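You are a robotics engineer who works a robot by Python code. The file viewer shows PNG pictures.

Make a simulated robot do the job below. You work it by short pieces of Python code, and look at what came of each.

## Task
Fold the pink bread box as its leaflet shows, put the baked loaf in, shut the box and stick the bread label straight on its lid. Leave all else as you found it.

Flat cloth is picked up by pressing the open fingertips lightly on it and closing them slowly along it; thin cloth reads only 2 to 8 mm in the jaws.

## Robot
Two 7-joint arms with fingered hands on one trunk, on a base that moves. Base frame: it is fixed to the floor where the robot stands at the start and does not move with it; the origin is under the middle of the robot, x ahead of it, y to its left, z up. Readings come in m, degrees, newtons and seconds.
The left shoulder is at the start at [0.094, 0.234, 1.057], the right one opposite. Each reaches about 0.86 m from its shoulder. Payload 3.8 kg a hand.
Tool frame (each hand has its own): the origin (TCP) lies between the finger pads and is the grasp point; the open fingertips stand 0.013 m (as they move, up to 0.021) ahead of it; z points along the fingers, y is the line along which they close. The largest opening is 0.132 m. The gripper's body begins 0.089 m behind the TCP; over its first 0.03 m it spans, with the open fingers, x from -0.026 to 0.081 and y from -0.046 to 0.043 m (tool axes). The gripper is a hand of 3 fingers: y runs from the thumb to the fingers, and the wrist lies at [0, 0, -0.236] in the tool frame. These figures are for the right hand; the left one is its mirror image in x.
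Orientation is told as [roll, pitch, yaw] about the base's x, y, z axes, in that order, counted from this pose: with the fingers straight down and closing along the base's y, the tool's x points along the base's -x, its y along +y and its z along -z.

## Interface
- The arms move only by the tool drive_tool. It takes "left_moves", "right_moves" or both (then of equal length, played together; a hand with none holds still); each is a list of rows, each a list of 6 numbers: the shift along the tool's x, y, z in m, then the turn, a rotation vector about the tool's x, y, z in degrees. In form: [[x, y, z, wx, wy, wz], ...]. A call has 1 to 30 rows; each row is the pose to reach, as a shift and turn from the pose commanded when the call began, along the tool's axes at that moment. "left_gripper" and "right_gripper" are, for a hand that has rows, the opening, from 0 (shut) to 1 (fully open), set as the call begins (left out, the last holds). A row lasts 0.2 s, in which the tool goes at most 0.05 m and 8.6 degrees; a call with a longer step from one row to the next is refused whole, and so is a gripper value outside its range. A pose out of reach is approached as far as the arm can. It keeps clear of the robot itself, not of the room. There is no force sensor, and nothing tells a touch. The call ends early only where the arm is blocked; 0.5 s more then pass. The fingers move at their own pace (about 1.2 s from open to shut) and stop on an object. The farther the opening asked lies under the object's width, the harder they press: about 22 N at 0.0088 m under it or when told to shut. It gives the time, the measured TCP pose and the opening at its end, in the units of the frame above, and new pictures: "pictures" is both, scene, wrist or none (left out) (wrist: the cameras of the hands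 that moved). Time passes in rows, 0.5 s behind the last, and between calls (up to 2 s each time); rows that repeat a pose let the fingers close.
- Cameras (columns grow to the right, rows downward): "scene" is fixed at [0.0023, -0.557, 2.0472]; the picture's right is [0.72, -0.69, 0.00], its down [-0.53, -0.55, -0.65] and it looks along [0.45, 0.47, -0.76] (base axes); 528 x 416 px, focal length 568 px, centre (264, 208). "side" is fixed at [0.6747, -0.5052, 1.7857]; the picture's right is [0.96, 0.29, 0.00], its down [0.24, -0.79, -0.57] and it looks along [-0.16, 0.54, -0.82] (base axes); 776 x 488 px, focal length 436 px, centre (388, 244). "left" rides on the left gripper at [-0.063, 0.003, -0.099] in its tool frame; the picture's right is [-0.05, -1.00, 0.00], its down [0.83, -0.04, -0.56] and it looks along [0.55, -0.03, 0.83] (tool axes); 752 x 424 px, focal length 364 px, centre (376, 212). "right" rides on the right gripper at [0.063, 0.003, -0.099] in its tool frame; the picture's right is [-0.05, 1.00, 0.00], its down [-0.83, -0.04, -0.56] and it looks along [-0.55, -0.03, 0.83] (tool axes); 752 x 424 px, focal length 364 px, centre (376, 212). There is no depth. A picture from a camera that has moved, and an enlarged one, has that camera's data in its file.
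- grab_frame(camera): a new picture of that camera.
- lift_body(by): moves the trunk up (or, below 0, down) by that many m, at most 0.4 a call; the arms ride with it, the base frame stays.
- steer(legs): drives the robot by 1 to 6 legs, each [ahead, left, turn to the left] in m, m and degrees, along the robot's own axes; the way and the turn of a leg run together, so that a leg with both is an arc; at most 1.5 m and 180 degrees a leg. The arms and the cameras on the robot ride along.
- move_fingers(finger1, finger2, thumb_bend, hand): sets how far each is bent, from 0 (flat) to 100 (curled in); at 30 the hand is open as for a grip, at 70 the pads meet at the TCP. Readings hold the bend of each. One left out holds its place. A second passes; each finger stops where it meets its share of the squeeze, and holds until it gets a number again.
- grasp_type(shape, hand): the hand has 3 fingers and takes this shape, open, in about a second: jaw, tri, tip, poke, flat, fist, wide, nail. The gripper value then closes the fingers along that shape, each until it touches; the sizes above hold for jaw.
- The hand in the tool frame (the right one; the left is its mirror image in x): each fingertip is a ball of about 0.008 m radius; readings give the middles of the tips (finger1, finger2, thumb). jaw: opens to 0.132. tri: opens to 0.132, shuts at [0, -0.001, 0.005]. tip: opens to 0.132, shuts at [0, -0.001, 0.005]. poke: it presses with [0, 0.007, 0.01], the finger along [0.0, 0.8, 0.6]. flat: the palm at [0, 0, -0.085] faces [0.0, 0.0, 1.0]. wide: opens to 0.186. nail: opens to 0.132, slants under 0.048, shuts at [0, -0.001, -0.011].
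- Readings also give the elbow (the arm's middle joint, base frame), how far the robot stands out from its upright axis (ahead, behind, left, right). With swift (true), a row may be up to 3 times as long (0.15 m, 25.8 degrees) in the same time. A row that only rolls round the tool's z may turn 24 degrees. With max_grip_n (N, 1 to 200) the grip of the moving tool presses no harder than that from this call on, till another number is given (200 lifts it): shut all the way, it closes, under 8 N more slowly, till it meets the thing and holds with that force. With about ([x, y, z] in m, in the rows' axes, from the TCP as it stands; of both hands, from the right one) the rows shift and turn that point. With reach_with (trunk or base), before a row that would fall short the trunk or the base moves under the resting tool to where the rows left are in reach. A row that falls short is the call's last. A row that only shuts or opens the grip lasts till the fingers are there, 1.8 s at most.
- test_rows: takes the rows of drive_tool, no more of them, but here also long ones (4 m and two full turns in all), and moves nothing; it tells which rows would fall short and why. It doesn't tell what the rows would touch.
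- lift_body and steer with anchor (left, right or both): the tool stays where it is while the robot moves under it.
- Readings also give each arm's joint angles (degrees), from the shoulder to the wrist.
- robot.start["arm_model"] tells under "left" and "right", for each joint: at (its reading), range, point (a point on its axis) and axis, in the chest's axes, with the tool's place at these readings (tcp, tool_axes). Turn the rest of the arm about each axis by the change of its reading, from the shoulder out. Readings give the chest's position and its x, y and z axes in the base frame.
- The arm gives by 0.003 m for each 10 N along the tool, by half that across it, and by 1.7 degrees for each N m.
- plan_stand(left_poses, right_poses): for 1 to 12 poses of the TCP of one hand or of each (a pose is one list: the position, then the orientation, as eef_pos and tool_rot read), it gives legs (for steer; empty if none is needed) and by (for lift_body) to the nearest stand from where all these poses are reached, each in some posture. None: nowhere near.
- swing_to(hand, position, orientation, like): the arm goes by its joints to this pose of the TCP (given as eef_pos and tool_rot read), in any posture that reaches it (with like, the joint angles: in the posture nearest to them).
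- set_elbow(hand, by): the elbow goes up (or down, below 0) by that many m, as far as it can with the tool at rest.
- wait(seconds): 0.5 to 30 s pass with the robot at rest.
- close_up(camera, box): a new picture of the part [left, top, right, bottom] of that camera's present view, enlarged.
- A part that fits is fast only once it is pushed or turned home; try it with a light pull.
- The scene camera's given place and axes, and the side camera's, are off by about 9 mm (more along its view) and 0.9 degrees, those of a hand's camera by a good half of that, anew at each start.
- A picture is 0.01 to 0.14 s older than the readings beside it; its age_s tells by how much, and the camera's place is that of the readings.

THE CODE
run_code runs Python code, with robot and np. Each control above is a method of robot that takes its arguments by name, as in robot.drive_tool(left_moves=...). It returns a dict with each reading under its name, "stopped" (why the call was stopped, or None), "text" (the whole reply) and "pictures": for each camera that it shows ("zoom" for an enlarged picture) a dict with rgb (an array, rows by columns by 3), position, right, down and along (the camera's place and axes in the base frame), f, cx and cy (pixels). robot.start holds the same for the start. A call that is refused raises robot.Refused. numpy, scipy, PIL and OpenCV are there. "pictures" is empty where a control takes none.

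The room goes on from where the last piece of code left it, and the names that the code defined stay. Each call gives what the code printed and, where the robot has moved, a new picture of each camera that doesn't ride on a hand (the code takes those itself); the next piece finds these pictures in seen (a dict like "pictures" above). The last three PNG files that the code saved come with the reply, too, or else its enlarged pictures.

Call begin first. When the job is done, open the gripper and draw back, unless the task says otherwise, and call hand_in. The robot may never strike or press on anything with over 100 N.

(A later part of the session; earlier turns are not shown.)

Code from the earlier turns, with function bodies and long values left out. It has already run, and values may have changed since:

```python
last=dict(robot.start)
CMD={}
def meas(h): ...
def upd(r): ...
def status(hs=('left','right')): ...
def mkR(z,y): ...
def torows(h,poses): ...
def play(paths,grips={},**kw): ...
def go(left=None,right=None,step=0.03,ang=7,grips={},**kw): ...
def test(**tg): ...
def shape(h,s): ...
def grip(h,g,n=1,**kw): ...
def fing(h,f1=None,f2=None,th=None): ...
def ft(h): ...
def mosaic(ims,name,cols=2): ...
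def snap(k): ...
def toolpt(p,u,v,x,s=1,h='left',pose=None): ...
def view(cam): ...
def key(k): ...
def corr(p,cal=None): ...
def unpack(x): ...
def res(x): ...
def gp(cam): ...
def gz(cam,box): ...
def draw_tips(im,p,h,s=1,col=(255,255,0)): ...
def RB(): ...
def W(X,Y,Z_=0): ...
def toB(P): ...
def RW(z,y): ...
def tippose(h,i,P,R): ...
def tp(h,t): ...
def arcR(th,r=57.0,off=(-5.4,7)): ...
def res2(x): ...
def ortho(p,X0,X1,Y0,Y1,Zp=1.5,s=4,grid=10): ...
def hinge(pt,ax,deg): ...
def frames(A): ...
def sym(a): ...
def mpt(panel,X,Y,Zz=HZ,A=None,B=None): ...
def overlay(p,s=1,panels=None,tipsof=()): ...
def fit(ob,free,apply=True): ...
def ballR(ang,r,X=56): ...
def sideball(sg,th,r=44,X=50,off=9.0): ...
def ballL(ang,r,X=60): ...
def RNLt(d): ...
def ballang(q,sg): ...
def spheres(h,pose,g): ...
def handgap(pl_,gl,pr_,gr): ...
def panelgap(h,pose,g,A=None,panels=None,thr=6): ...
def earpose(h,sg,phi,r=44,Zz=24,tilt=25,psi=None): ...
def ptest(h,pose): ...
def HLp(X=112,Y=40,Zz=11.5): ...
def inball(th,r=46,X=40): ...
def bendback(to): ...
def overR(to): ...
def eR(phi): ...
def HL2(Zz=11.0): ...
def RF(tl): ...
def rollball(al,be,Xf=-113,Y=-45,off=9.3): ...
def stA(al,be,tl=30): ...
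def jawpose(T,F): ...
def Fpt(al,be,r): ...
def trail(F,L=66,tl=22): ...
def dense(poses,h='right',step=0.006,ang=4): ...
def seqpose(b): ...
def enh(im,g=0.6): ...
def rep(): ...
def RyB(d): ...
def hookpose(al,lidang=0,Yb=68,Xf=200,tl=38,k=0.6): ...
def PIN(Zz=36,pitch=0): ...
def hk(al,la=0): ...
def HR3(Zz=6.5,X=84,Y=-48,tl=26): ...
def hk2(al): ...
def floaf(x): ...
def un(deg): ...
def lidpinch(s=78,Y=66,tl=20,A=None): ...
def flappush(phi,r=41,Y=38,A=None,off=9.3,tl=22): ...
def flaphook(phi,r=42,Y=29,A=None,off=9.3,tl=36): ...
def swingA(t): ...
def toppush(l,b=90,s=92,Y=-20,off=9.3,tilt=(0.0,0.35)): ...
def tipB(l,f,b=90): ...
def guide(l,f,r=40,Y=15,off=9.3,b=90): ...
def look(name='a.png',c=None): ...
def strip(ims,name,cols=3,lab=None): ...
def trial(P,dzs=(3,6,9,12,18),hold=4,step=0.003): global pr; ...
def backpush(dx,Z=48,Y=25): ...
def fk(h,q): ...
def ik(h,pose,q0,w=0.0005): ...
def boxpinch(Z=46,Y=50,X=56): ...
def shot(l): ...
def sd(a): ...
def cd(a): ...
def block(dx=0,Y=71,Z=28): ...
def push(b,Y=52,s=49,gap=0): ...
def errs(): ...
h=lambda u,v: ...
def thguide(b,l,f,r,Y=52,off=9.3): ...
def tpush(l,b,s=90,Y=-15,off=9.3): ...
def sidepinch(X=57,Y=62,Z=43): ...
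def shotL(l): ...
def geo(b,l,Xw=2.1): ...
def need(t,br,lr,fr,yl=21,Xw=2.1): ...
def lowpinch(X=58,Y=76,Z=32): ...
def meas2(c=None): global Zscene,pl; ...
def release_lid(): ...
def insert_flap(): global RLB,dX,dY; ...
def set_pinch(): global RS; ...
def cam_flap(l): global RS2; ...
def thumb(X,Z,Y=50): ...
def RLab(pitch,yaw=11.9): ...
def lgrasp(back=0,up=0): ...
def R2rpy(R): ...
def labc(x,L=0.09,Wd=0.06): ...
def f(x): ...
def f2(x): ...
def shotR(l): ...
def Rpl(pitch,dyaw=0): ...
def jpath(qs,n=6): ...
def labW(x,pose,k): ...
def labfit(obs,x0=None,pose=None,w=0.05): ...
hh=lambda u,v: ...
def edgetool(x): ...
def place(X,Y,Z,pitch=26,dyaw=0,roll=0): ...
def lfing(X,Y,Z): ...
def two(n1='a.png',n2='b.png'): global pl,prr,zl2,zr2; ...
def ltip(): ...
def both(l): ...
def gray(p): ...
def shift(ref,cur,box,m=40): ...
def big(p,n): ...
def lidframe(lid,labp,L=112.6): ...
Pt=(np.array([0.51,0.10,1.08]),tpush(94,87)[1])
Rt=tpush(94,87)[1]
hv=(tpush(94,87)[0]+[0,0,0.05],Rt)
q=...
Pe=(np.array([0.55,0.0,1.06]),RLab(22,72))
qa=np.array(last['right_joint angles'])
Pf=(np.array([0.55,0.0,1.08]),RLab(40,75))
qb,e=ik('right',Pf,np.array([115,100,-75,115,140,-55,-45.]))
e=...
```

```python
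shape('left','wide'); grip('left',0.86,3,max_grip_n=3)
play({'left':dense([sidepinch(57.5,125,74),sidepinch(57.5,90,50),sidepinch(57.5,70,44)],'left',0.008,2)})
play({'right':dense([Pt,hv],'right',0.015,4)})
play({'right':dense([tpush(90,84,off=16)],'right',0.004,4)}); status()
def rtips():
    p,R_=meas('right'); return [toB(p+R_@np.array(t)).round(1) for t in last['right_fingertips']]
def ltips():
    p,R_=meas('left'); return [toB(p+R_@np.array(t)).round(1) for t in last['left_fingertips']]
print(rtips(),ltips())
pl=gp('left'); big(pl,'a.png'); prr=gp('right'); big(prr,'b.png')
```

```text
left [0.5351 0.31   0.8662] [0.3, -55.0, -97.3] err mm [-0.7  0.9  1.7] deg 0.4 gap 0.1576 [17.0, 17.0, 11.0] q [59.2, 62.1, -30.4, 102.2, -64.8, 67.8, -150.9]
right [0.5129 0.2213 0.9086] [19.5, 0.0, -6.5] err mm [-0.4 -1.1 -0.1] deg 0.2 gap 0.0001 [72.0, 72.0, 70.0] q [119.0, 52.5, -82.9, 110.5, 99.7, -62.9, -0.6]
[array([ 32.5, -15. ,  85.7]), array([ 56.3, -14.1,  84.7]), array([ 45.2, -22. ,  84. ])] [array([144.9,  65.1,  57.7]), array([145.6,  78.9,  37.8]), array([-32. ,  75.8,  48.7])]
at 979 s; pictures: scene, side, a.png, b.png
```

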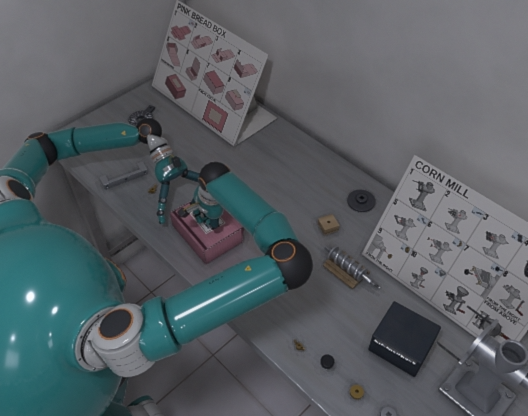

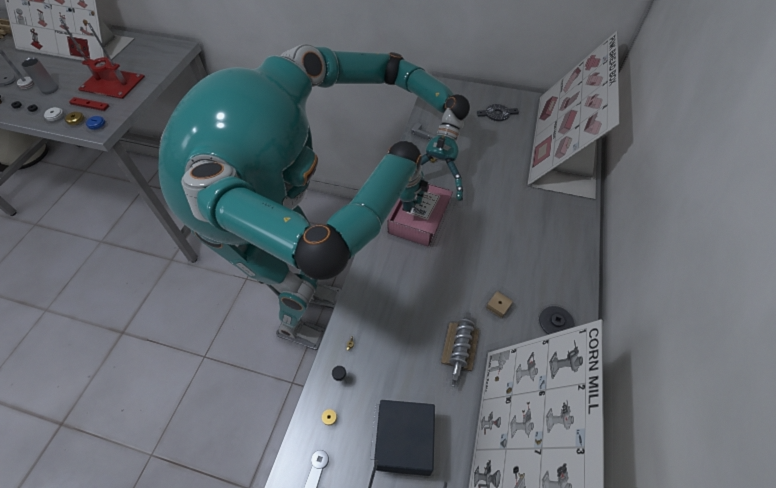

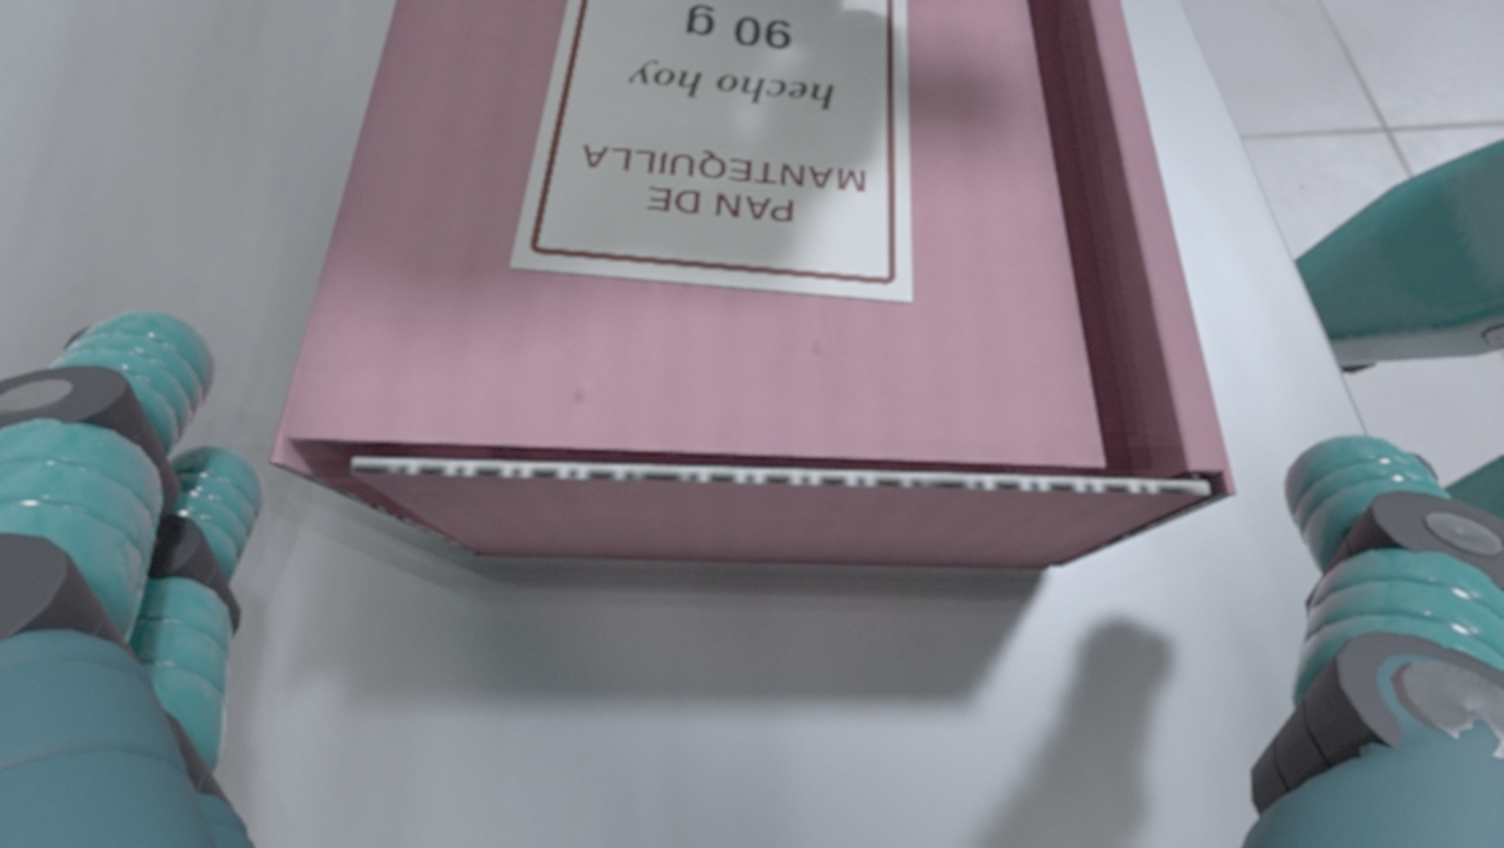

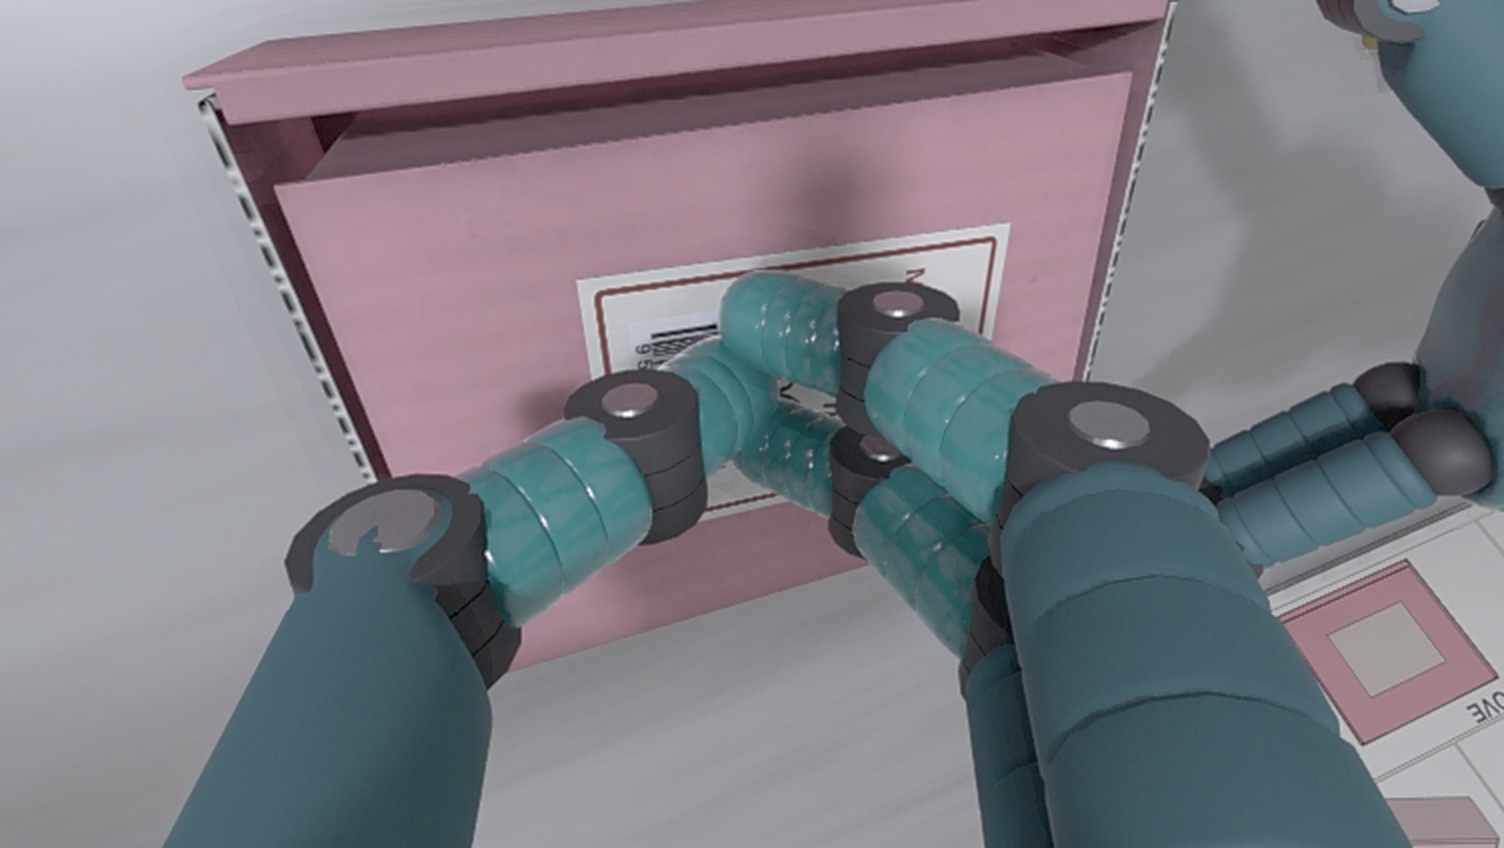

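```python
ims=[];lab=[]
def LR(l): ims.append(gp('left')['rgb']); ims.append(gp('right')['rgb']); lab.extend([l,l])
def rpress(X,Y,Z): return tippose('right',np.array([0,-0.002,0.004]),W(X,Y,Z),Rt)
play({'right':dense([rpress(50,-15,74)],'right',0.002,4)}); print(rtips()); LR('guard')
grip('left',0.70,3); LR('0.70'); print(ltips(),last['left_finger_gap'])
grip('left',0.662,3); LR('0.662'); print(ltips(),last['left_finger_gap'])
strip(ims,'a.png',2,lab)
```

```text
[array([38. , -9.6, 76.7]), array([61.8, -8.8, 75.7]), array([ 50.7, -16.7,  75. ])]
[array([129.7,  58.6,  53. ]), array([127.5,  72.1,  31.9]), array([-15.9,  68.6,  43.4])] 0.1279
[array([125.5,  58.8,  52.6]), array([124.2,  72.1,  33.3]), array([-12.9,  67.7,  42.6])] 0.1248
at 987 s; pictures: scene, side, a.png
```

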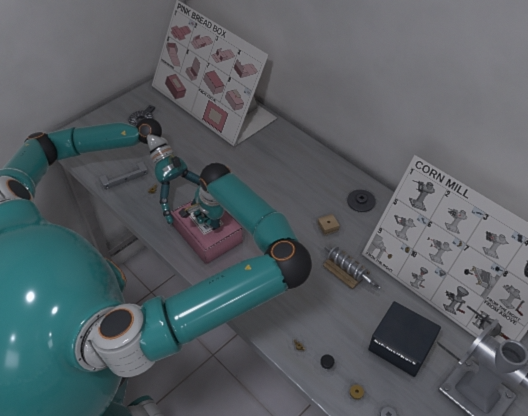

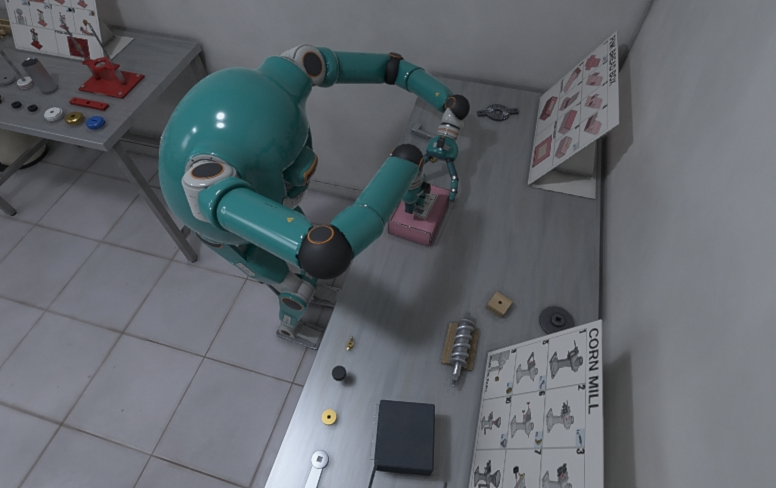

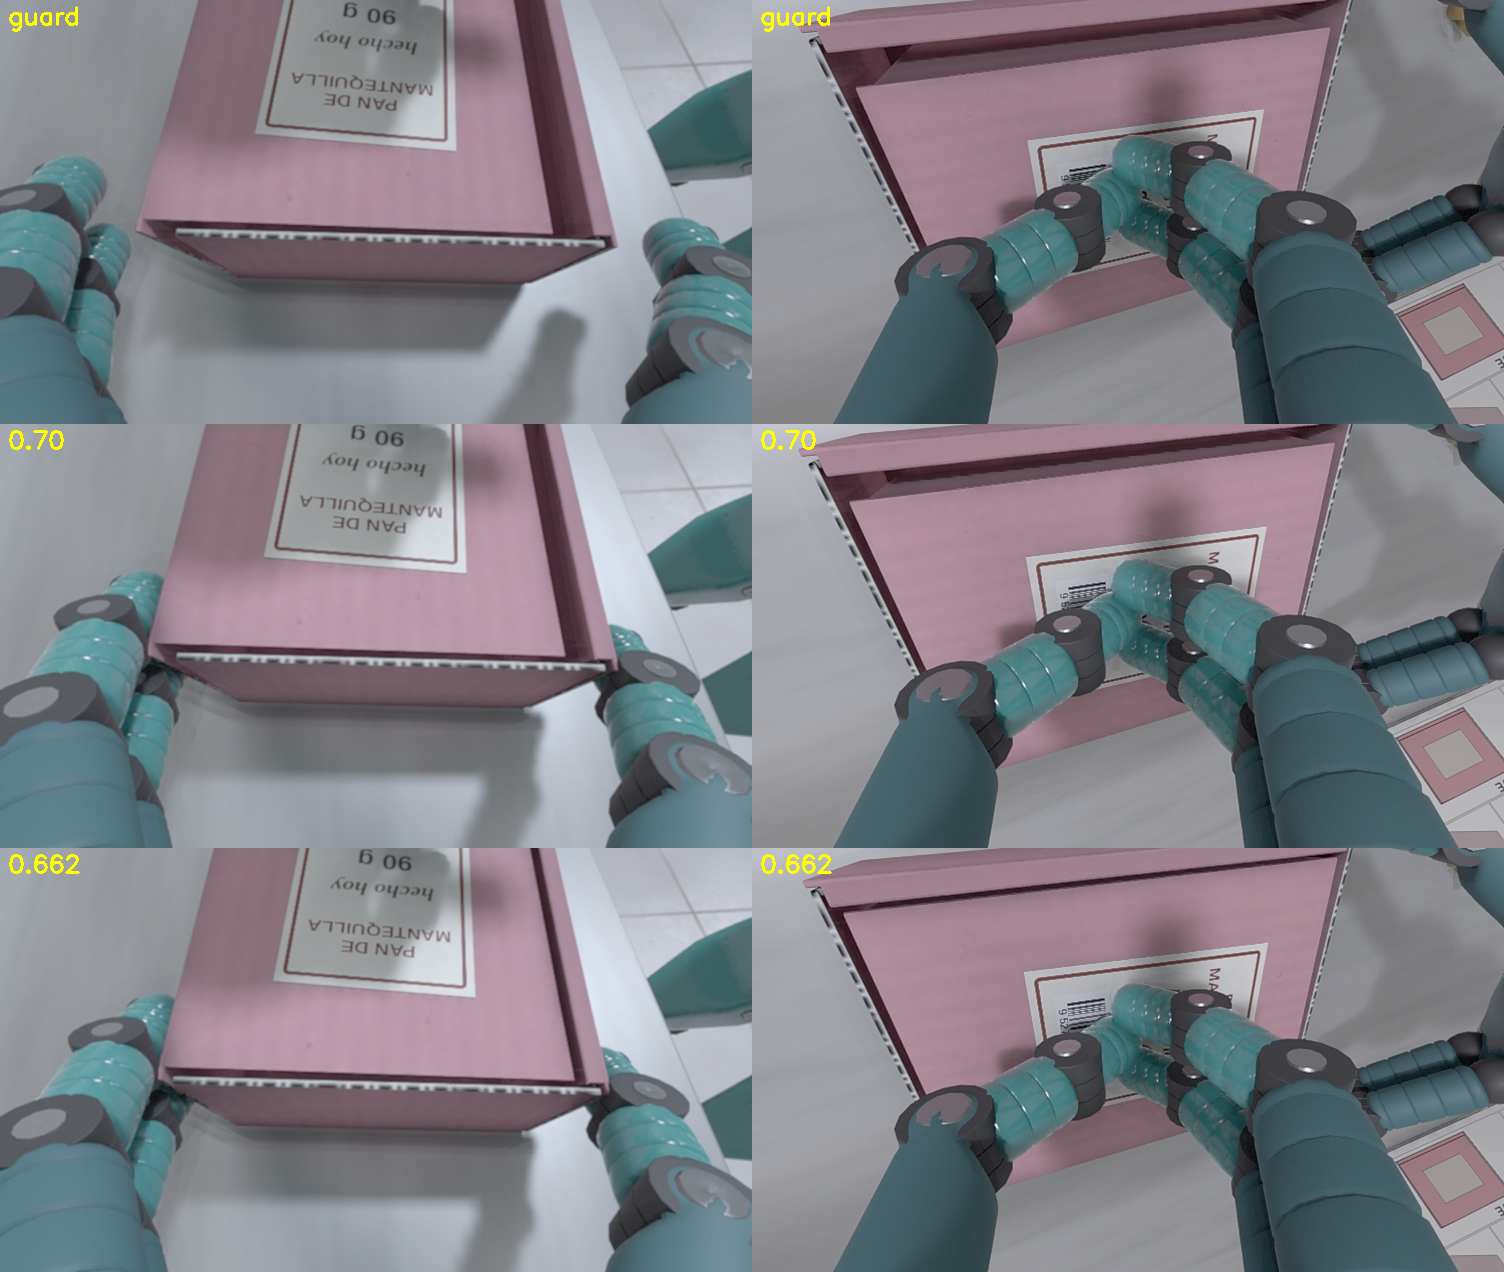

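```python
ims=[];lab=[]
def ZL(l): ims.append(gz('left',[470,150,650,251])['rgb']); ims.append(gz('left',[110,150,290,251])['rgb']); lab.extend([l,l])
ZL('3N')
grip('left',0.64,4,max_grip_n=8); ZL('8N'); print(ltips(),last['left_finger_gap'])
grip('left',0.62,4,max_grip_n=14); ZL('14N'); print(ltips(),last['left_finger_gap'])
strip(ims,'a.png',2,lab); big(gp('right'),'b.png')
```

```text
[array([124.5,  57.9,  52.1]), array([123.6,  72.5,  32.3]), array([-11.7,  67. ,  42.5])] 0.1202
[array([124. ,  59.5,  52.3]), array([122.4,  72.7,  32.8]), array([-10.8,  68.1,  43.5])] 0.1174
at 995 s; pictures: scene, side, a.png, b.png
```

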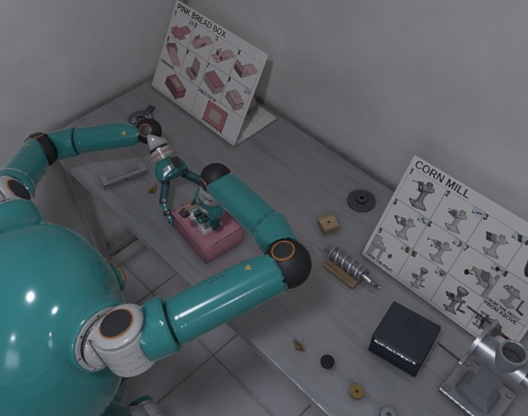

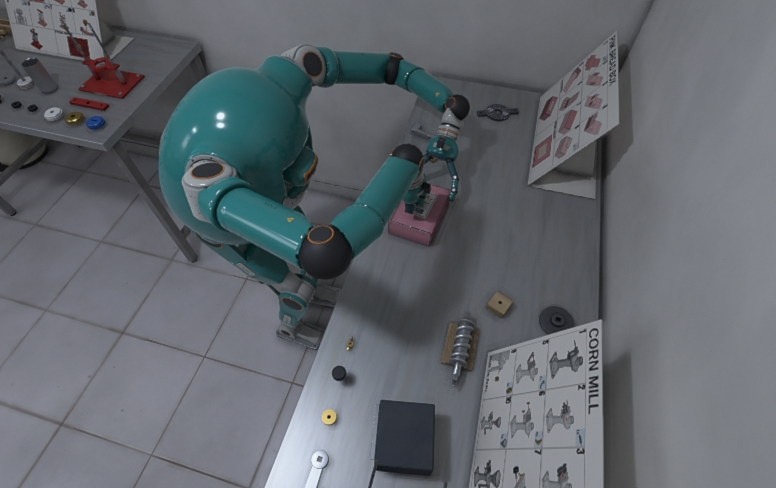

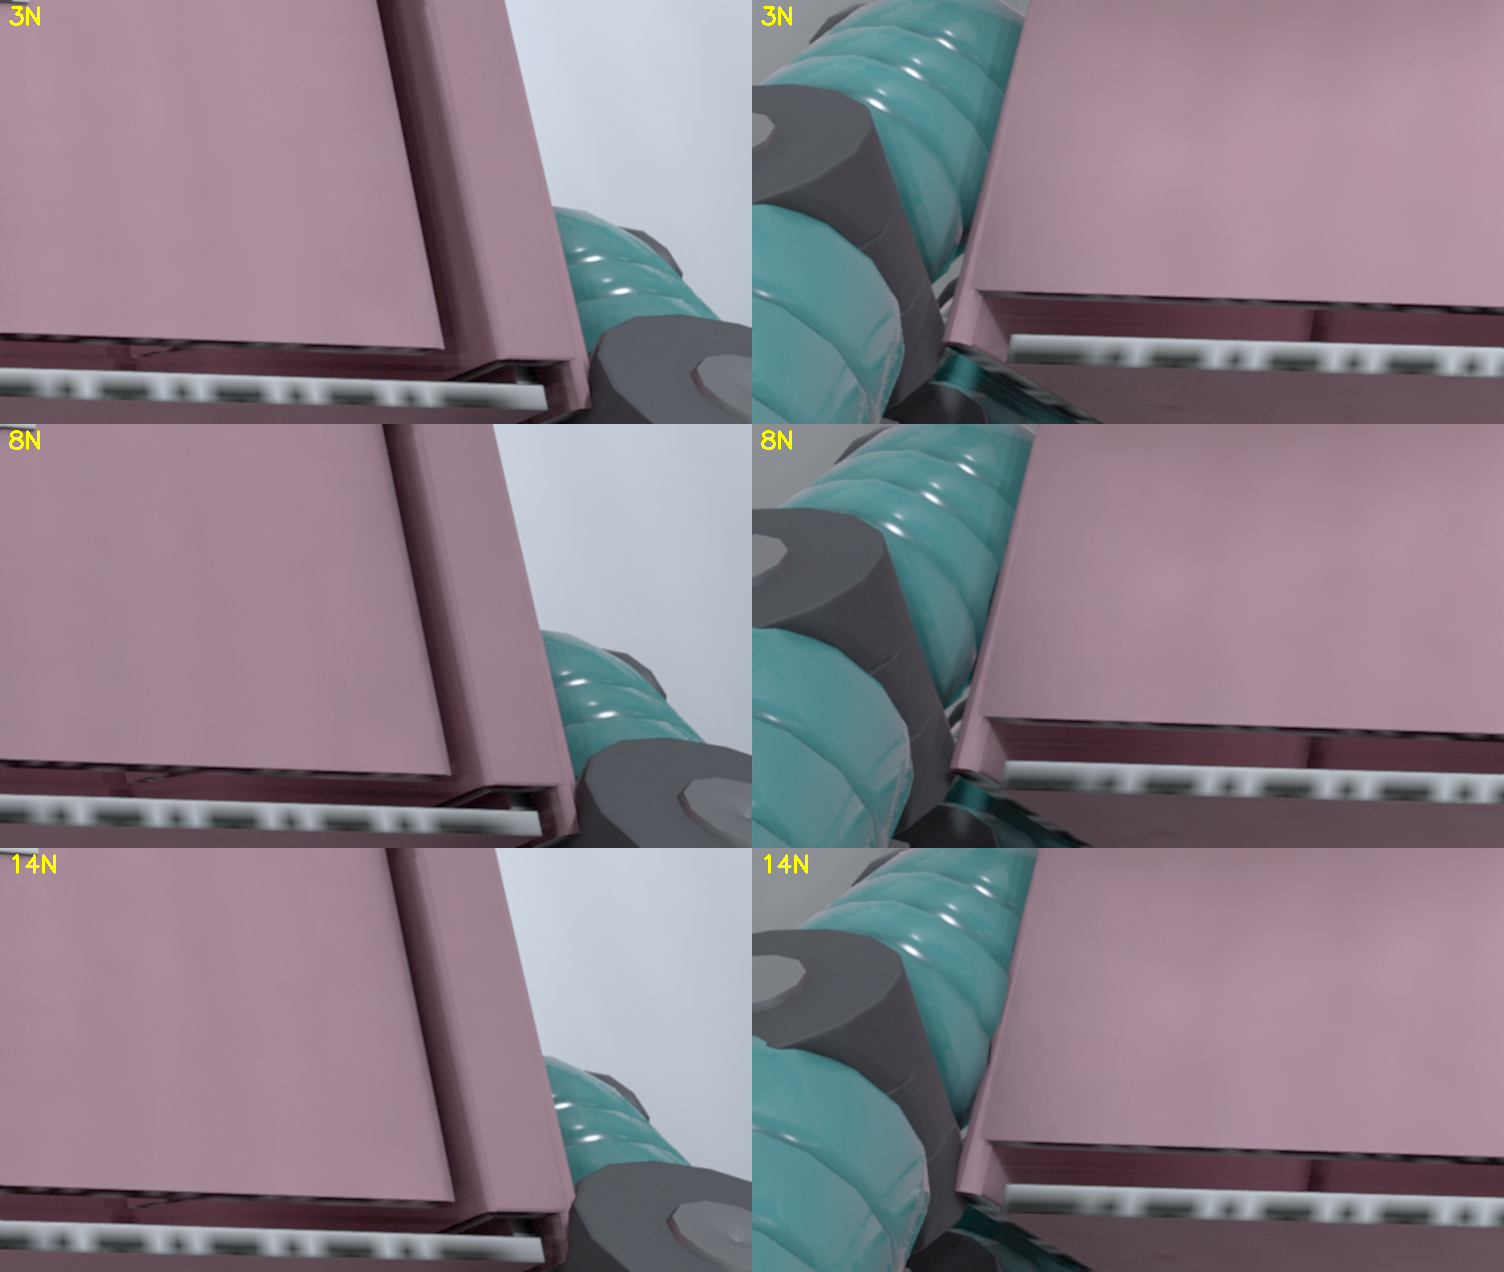

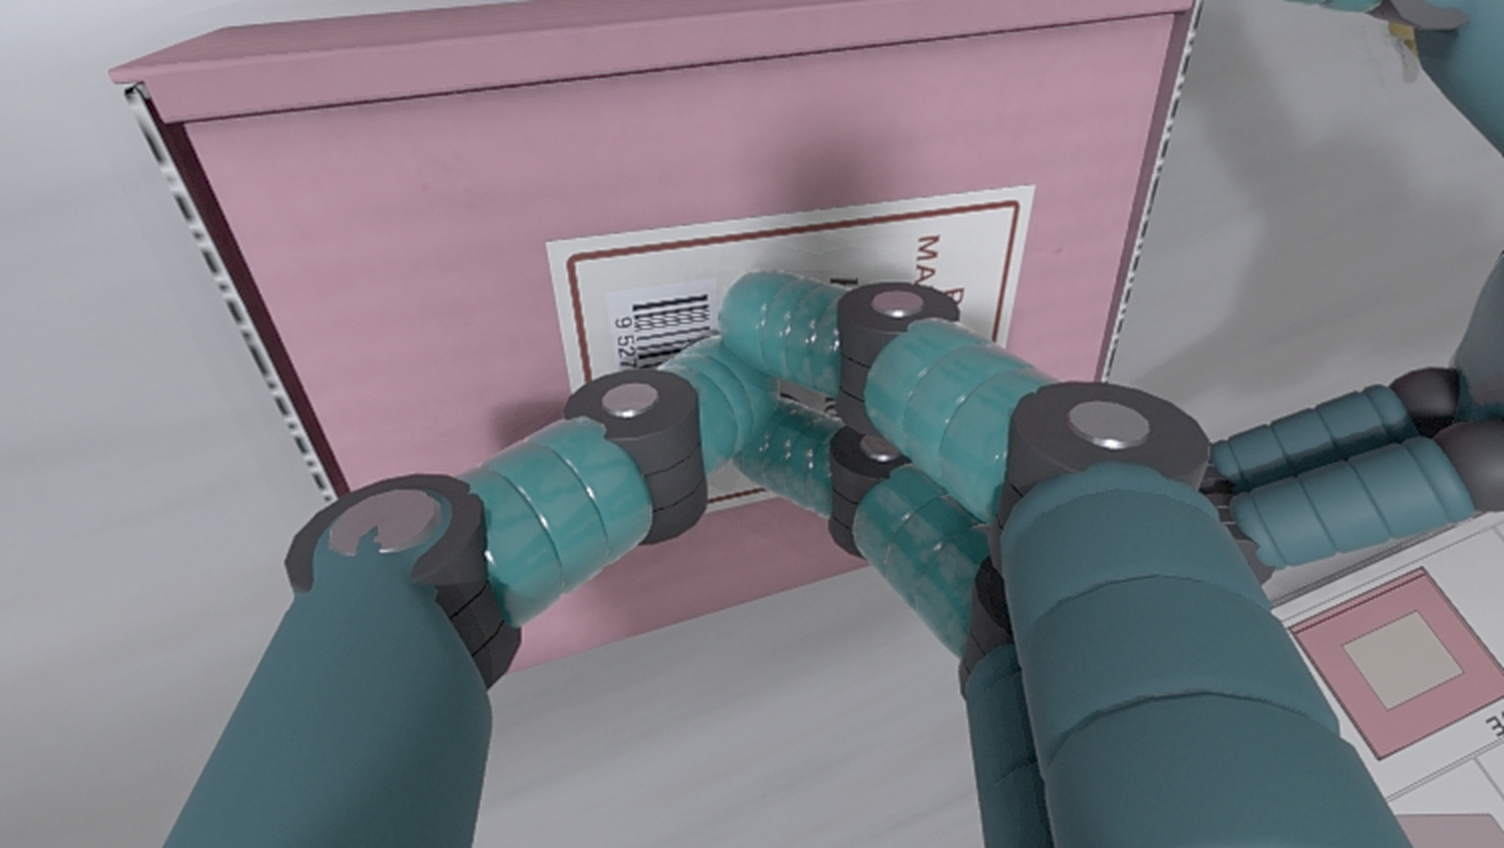

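```python
play({'right':dense([rpress(57,5,73)],'right',0.003,4)})
BL_=[470,150,650,251]
zl0=gz('left',BL_); gl0=gray(zl0)
ims=[zl0['rgb']];lab=['ref']
def state(zz):
    z=gz('left',BL_); g=gray(z); e=toB(meas('right')[0])-toB(CMD['right'][0])
    a=shift(gl0,g,(400,300,462,362)); b=shift(gl0,g,(480,340,560,420))
    print(zz,'err',e.round(1),'tips z',[t[2] for t in rtips()],'lid corner',a,'wall',b); return z,a,b
for zz in (71,70,69,68,67,66):
    play({'right':dense([rpress(57,5,zz)],'right',0.001,4)}); z,a,b=state(zz)
    if abs(a[0]-b[0])>14: break
ims.append(z['rgb']); lab.append(zz); strip(ims,'a.png',2,lab); big(gp('right'),'b.png')
```

```text
71 err [-0.7  0.1 -0.3] tips z [np.float64(72.7), np.float64(71.7), np.float64(71.0)] lid corner (0, 0, 1.0) wall (0, 0, 1.0)
70 err [-0.9 -0.3 -0.2] tips z [np.float64(71.8), np.float64(70.8), np.float64(70.1)] lid corner (0, 0, 1.0) wall (0, 0, 1.0)
69 err [0.5 0.1 0.1] tips z [np.float64(71.1), np.float64(70.1), np.float64(69.4)] lid corner (0, 0, 1.0) wall (0, 0, 1.0)
68 err [ 0.5 -0.   1. ] tips z [np.float64(71.0), np.float64(70.0), np.float64(69.3)] lid corner (-1, 0, 1.0) wall (0, 0, 1.0)
67 err [ 0.5 -0.   1.8] tips z [np.float64(70.7), np.float64(69.8), np.float64(69.1)] lid corner (-2, 1, 1.0) wall (-1, 0, 1.0)
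66 err [-0.2 -1.3  2.1] tips z [np.float64(70.0), np.float64(69.1), np.float64(68.4)] lid corner (-4, 2, 1.0) wall (-1, 0, 1.0)
at 1004 s; pictures: scene, side, a.png, b.png
```

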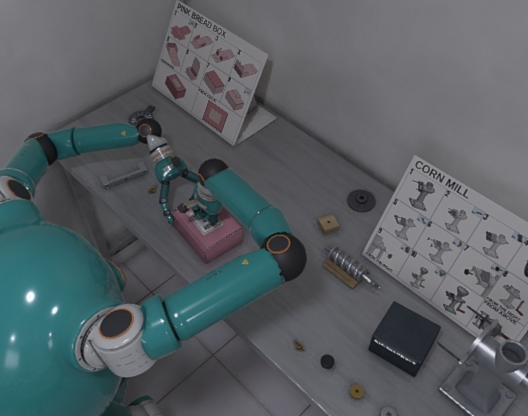

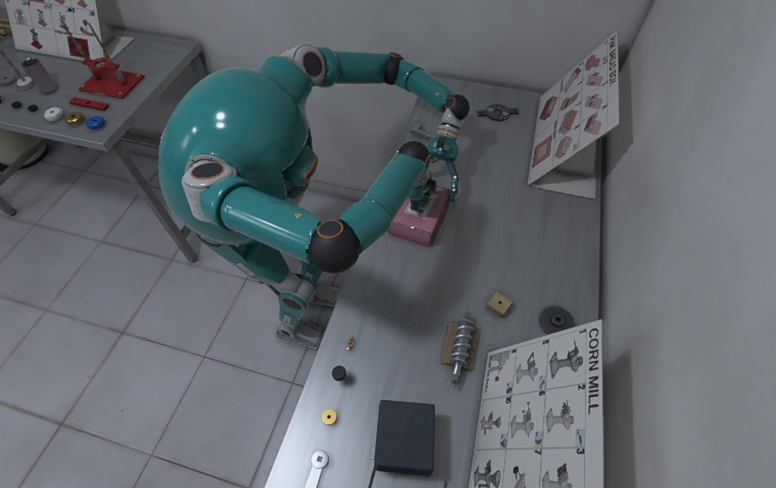

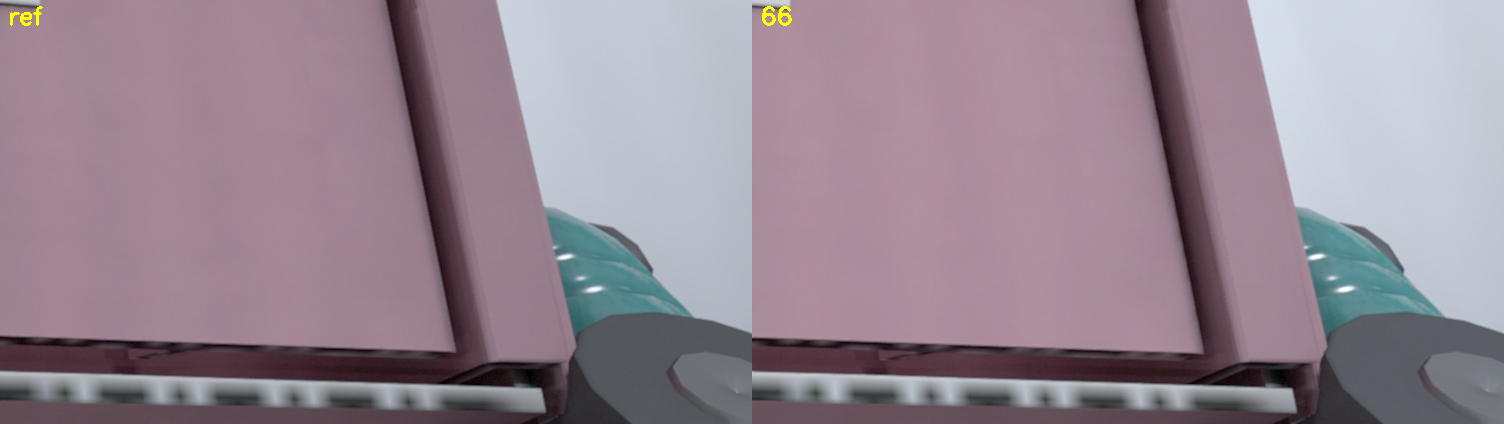

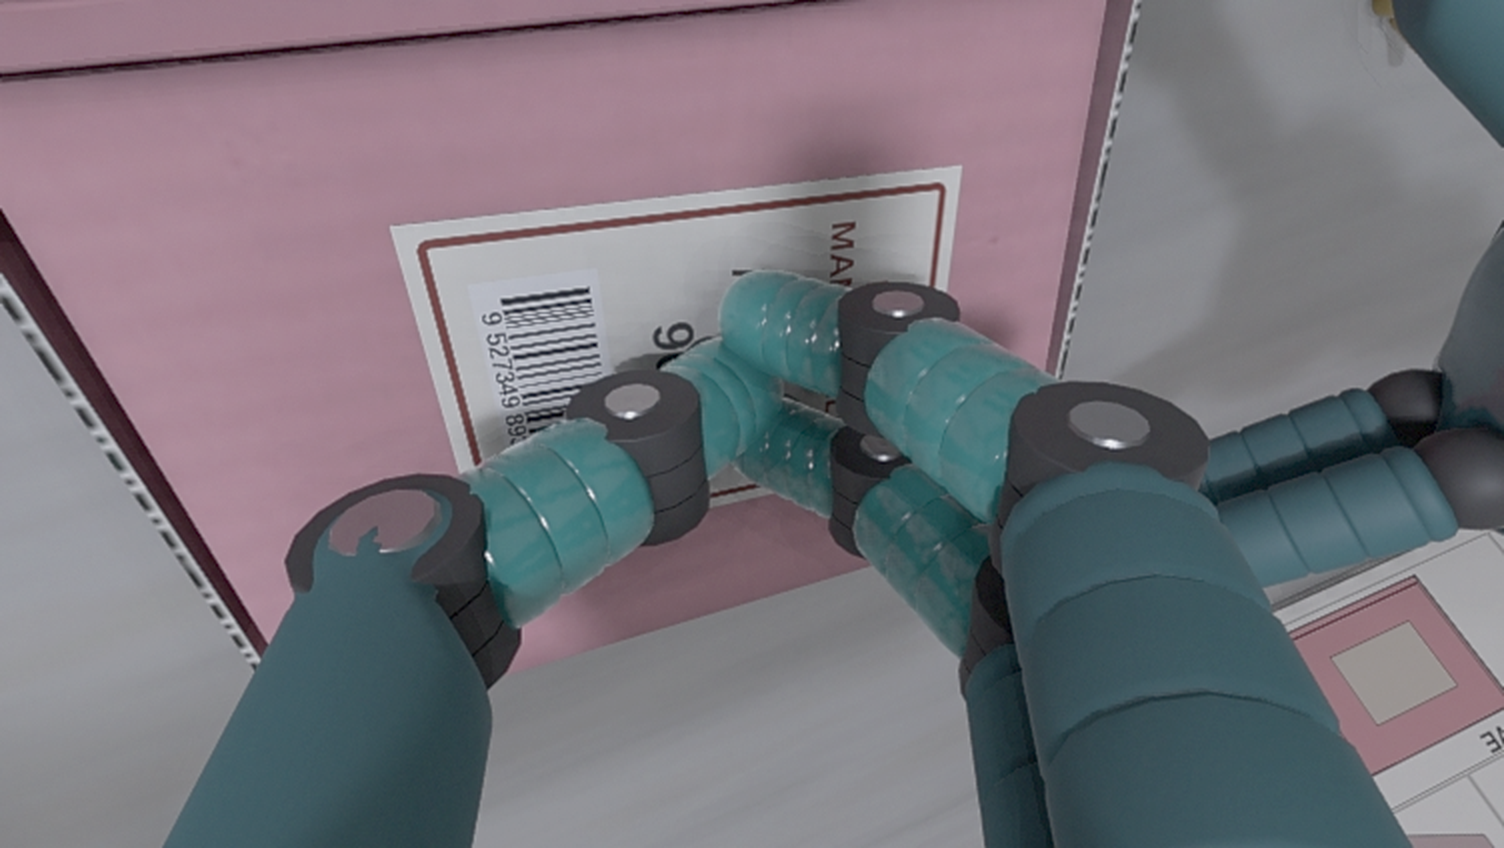

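```python
play({'right':dense([rpress(57,5,73)],'right',0.002,4)})
for X,Y,zz in [(56,-26,66.5),(56,37,66.5),(73,37,66.9),(73,-26,66.9),(73,5,66.9)]:
    play({'right':dense([rpress(X,Y,73)],'right',0.006,4)+dense([rpress(X,Y,73)],'right',1,4)})
    play({'right':dense([rpress(X,Y,zz)],'right',0.0017,4)+[rpress(X,Y,zz)]})
    e=toB(meas('right')[0])-toB(CMD['right'][0]); tz=[float(t[2]) for t in rtips()]
    play({'right':dense([rpress(X,Y,73)],'right',0.003,4)})
    g=gray(gz('left',BL_)); a=shift(gl0,g,(400,300,462,362)); b=shift(gl0,g,(480,340,560,420))
    print((X,Y),'err',e.round(1),tz,'lid',a,'wall',b)
    if abs(a[0]-b[0])>14: break
big(gp('left'),'a.png')
```

```text
(56, -26) err [-0.8 -1.1  0.4] [68.8, 67.9, 67.2] lid (-31, 15, 0.99) wall (2, 2, 1.0)
at 1012 s; pictures: scene, side, a.png
```

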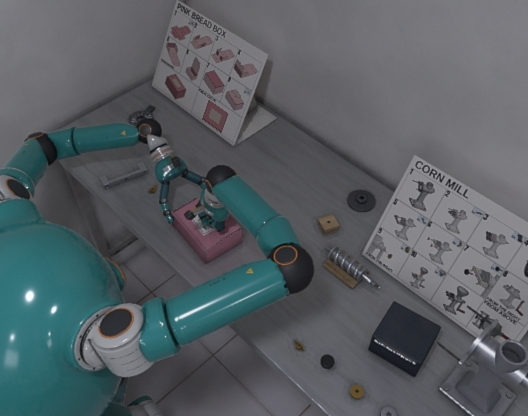

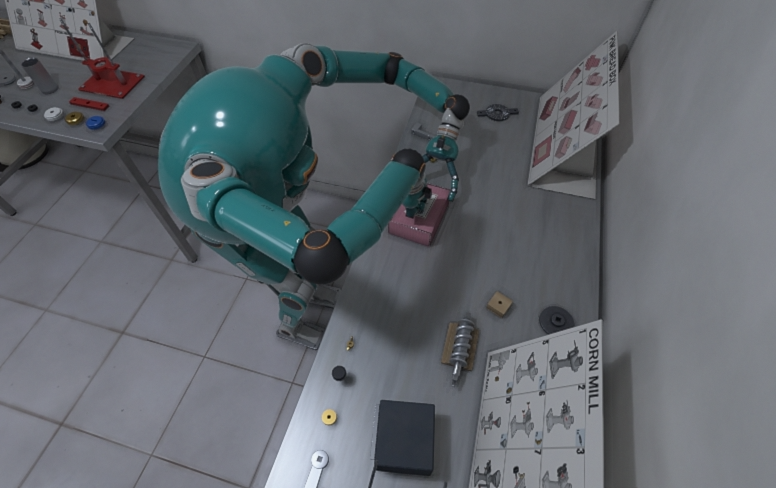

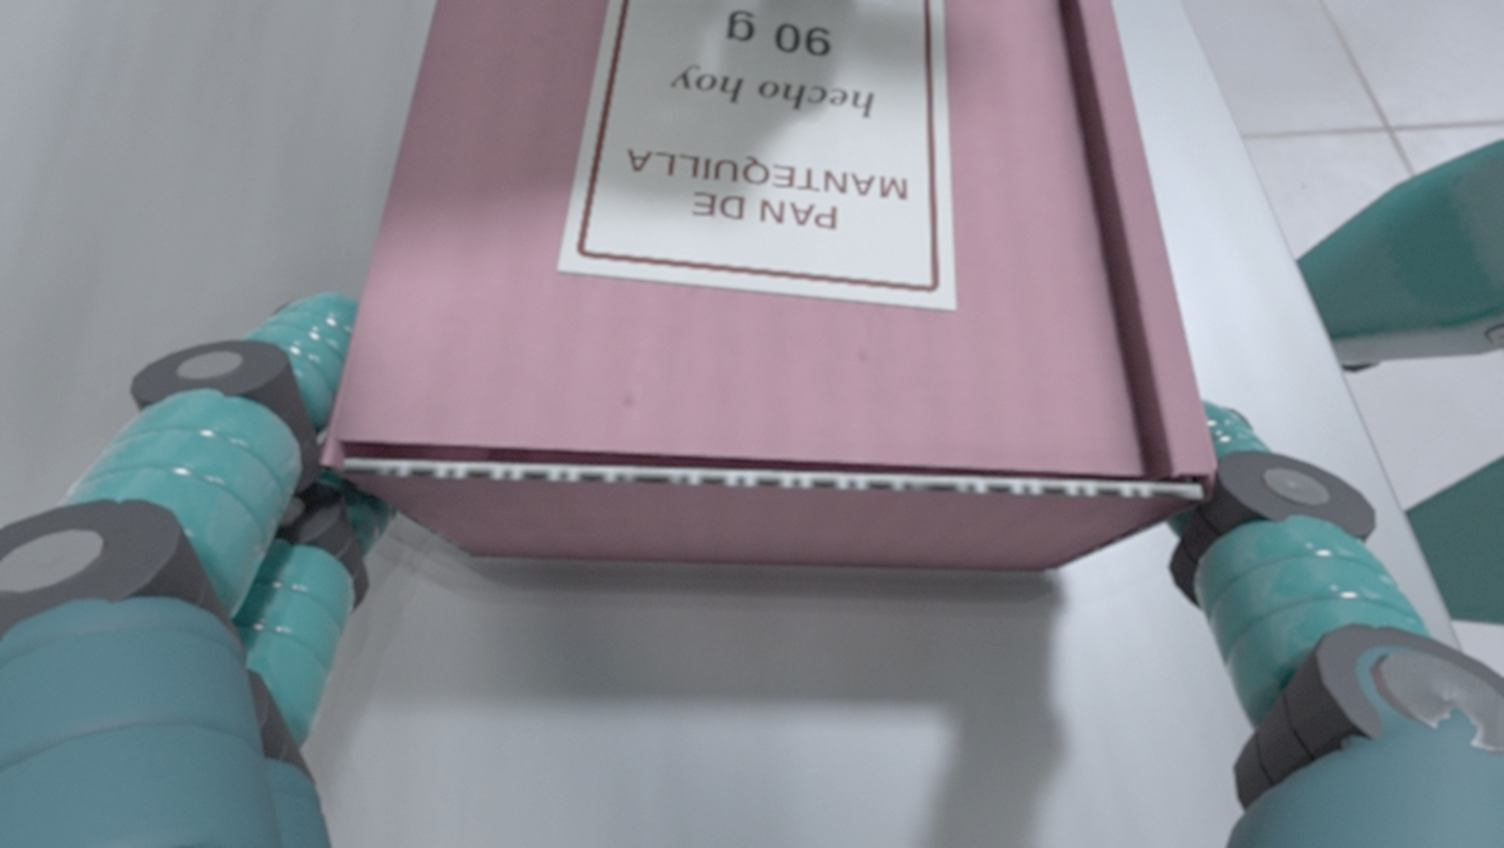

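```python
def pressat(X,Y,z0,zmin,give=1.6):
    play({'right':dense([rpress(X,Y,73)],'right',0.006,4)})
    play({'right':dense([rpress(X,Y,z0)],'right',0.002,4)})
    zz=z0; log=[]
    while True:
        e=toB(meas('right')[0])-toB(CMD['right'][0]); log.append((round(zz,1),round(float(e[2]),1),float(rtips()[2][2])))
        if e[2]>=give or zz<=zmin: break
        zz-=1.0; play({'right':dense([rpress(X,Y,zz)],'right',0.001,4)})
    play({'right':dense([rpress(X,Y,73)],'right',0.003,4)})
    g=gray(gz('left',BL_)); a=shift(gl0,g,(400,300,462,362),70); b=shift(gl0,g,(480,340,560,420))
    print((X,Y),log,'lid',a,'wall',b)
pressat(56,-26,67,61)
big(gp('left'),'a.png')
```

```text
(56, -26) [(67, -0.5, 66.8), (66.0, 0.4, 66.7), (65.0, 1.0, 66.3), (64.0, 1.8, 66.8)] lid (-40, 18, 0.98) wall (0, 1, 1.0)
at 1019 s; pictures: scene, side, a.png
```

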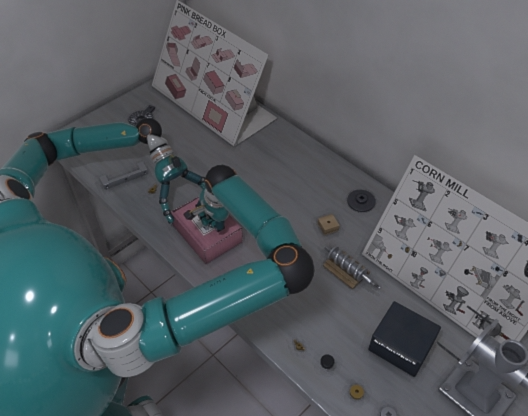

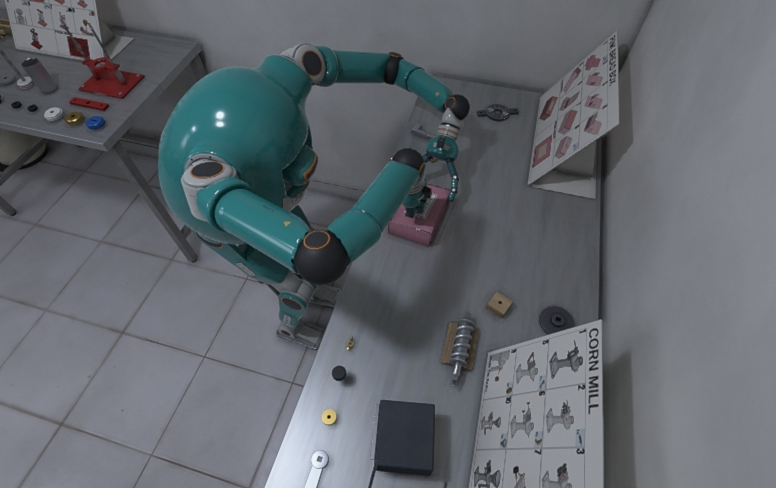

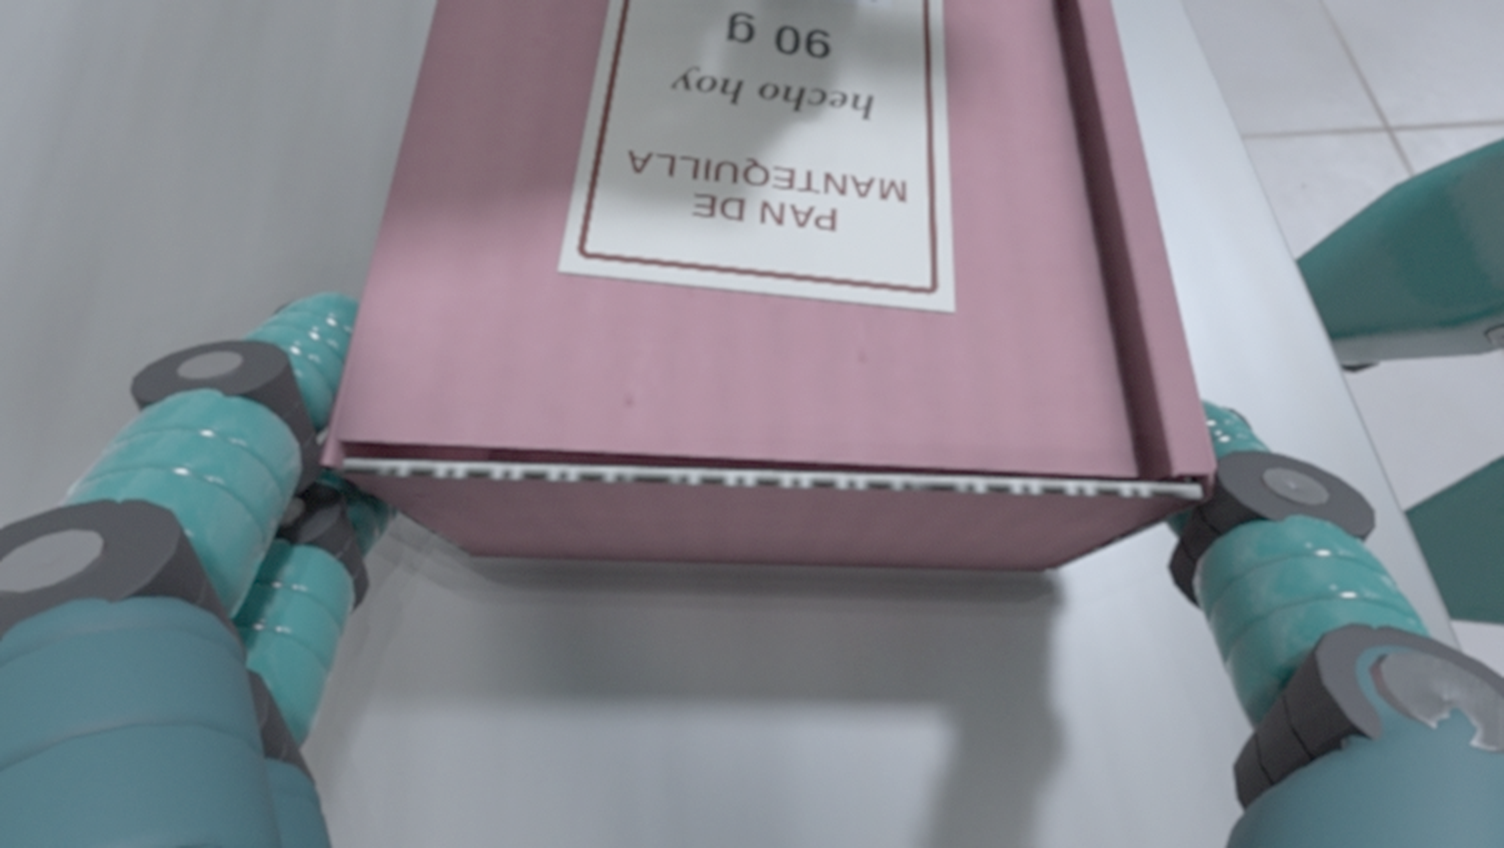

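```python
for X,Y,z0,zm in [(56,5,66,62),(56,37,66,62),(72,37,67,63),(72,5,67,63),(72,-26,67,63),(41,-26,65,61),(41,5,65,61),(41,37,65,61)]:
    pressat(X,Y,z0,zm)
big(gp('left'),'a.png'); print(ltips())
```

```text
(56, 5) [(66, -0.1, 66.2), (65.0, 0.5, 65.8), (64.0, 1.4, 65.7), (63.0, 3.7, 68.8)] lid (-41, 17, 0.98) wall (0, 1, 1.0)
(56, 37) [(66, 0.5, 66.3), (65.0, 2.7, 68.5)] lid (-42, 17, 0.98) wall (0, 1, 1.0)
(72, 37) [(67, 1.0, 67.4), (66.0, 1.8, 67.2)] lid (-42, 17, 0.98) wall (0, 1, 1.0)
(72, 5) [(67, 1.0, 67.4), (66.0, 1.5, 68.0), (65.0, 3.5, 69.0)] lid (-41, 17, 0.98) wall (0, 1, 1.0)
(72, -26) [(67, 1.0, 67.7), (66.0, 1.5, 68.3), (65.0, 2.0, 67.8)] lid (-41, 17, 0.98) wall (0, 1, 1.0)
(41, -26) [(65, 1.1, 66.0), (64.0, 1.9, 66.7)] lid (-41, 17, 0.98) wall (-1, 1, 1.0)
(41, 5) [(65, 1.9, 67.7)] lid (-41, 17, 0.98) wall (0, 1, 0.99)
(41, 37) [(65, 0.7, 66.5), (64.0, 1.4, 66.2), (63.0, 2.2, 66.0)] lid (-41, 17, 0.98) wall (0, 1, 0.99)
[array([124.5,  58.9,  52.1]), array([123.5,  72. ,  32.3]), array([-10.8,  68.3,  43.7])]
at 1063 s; pictures: scene, side, a.png
```

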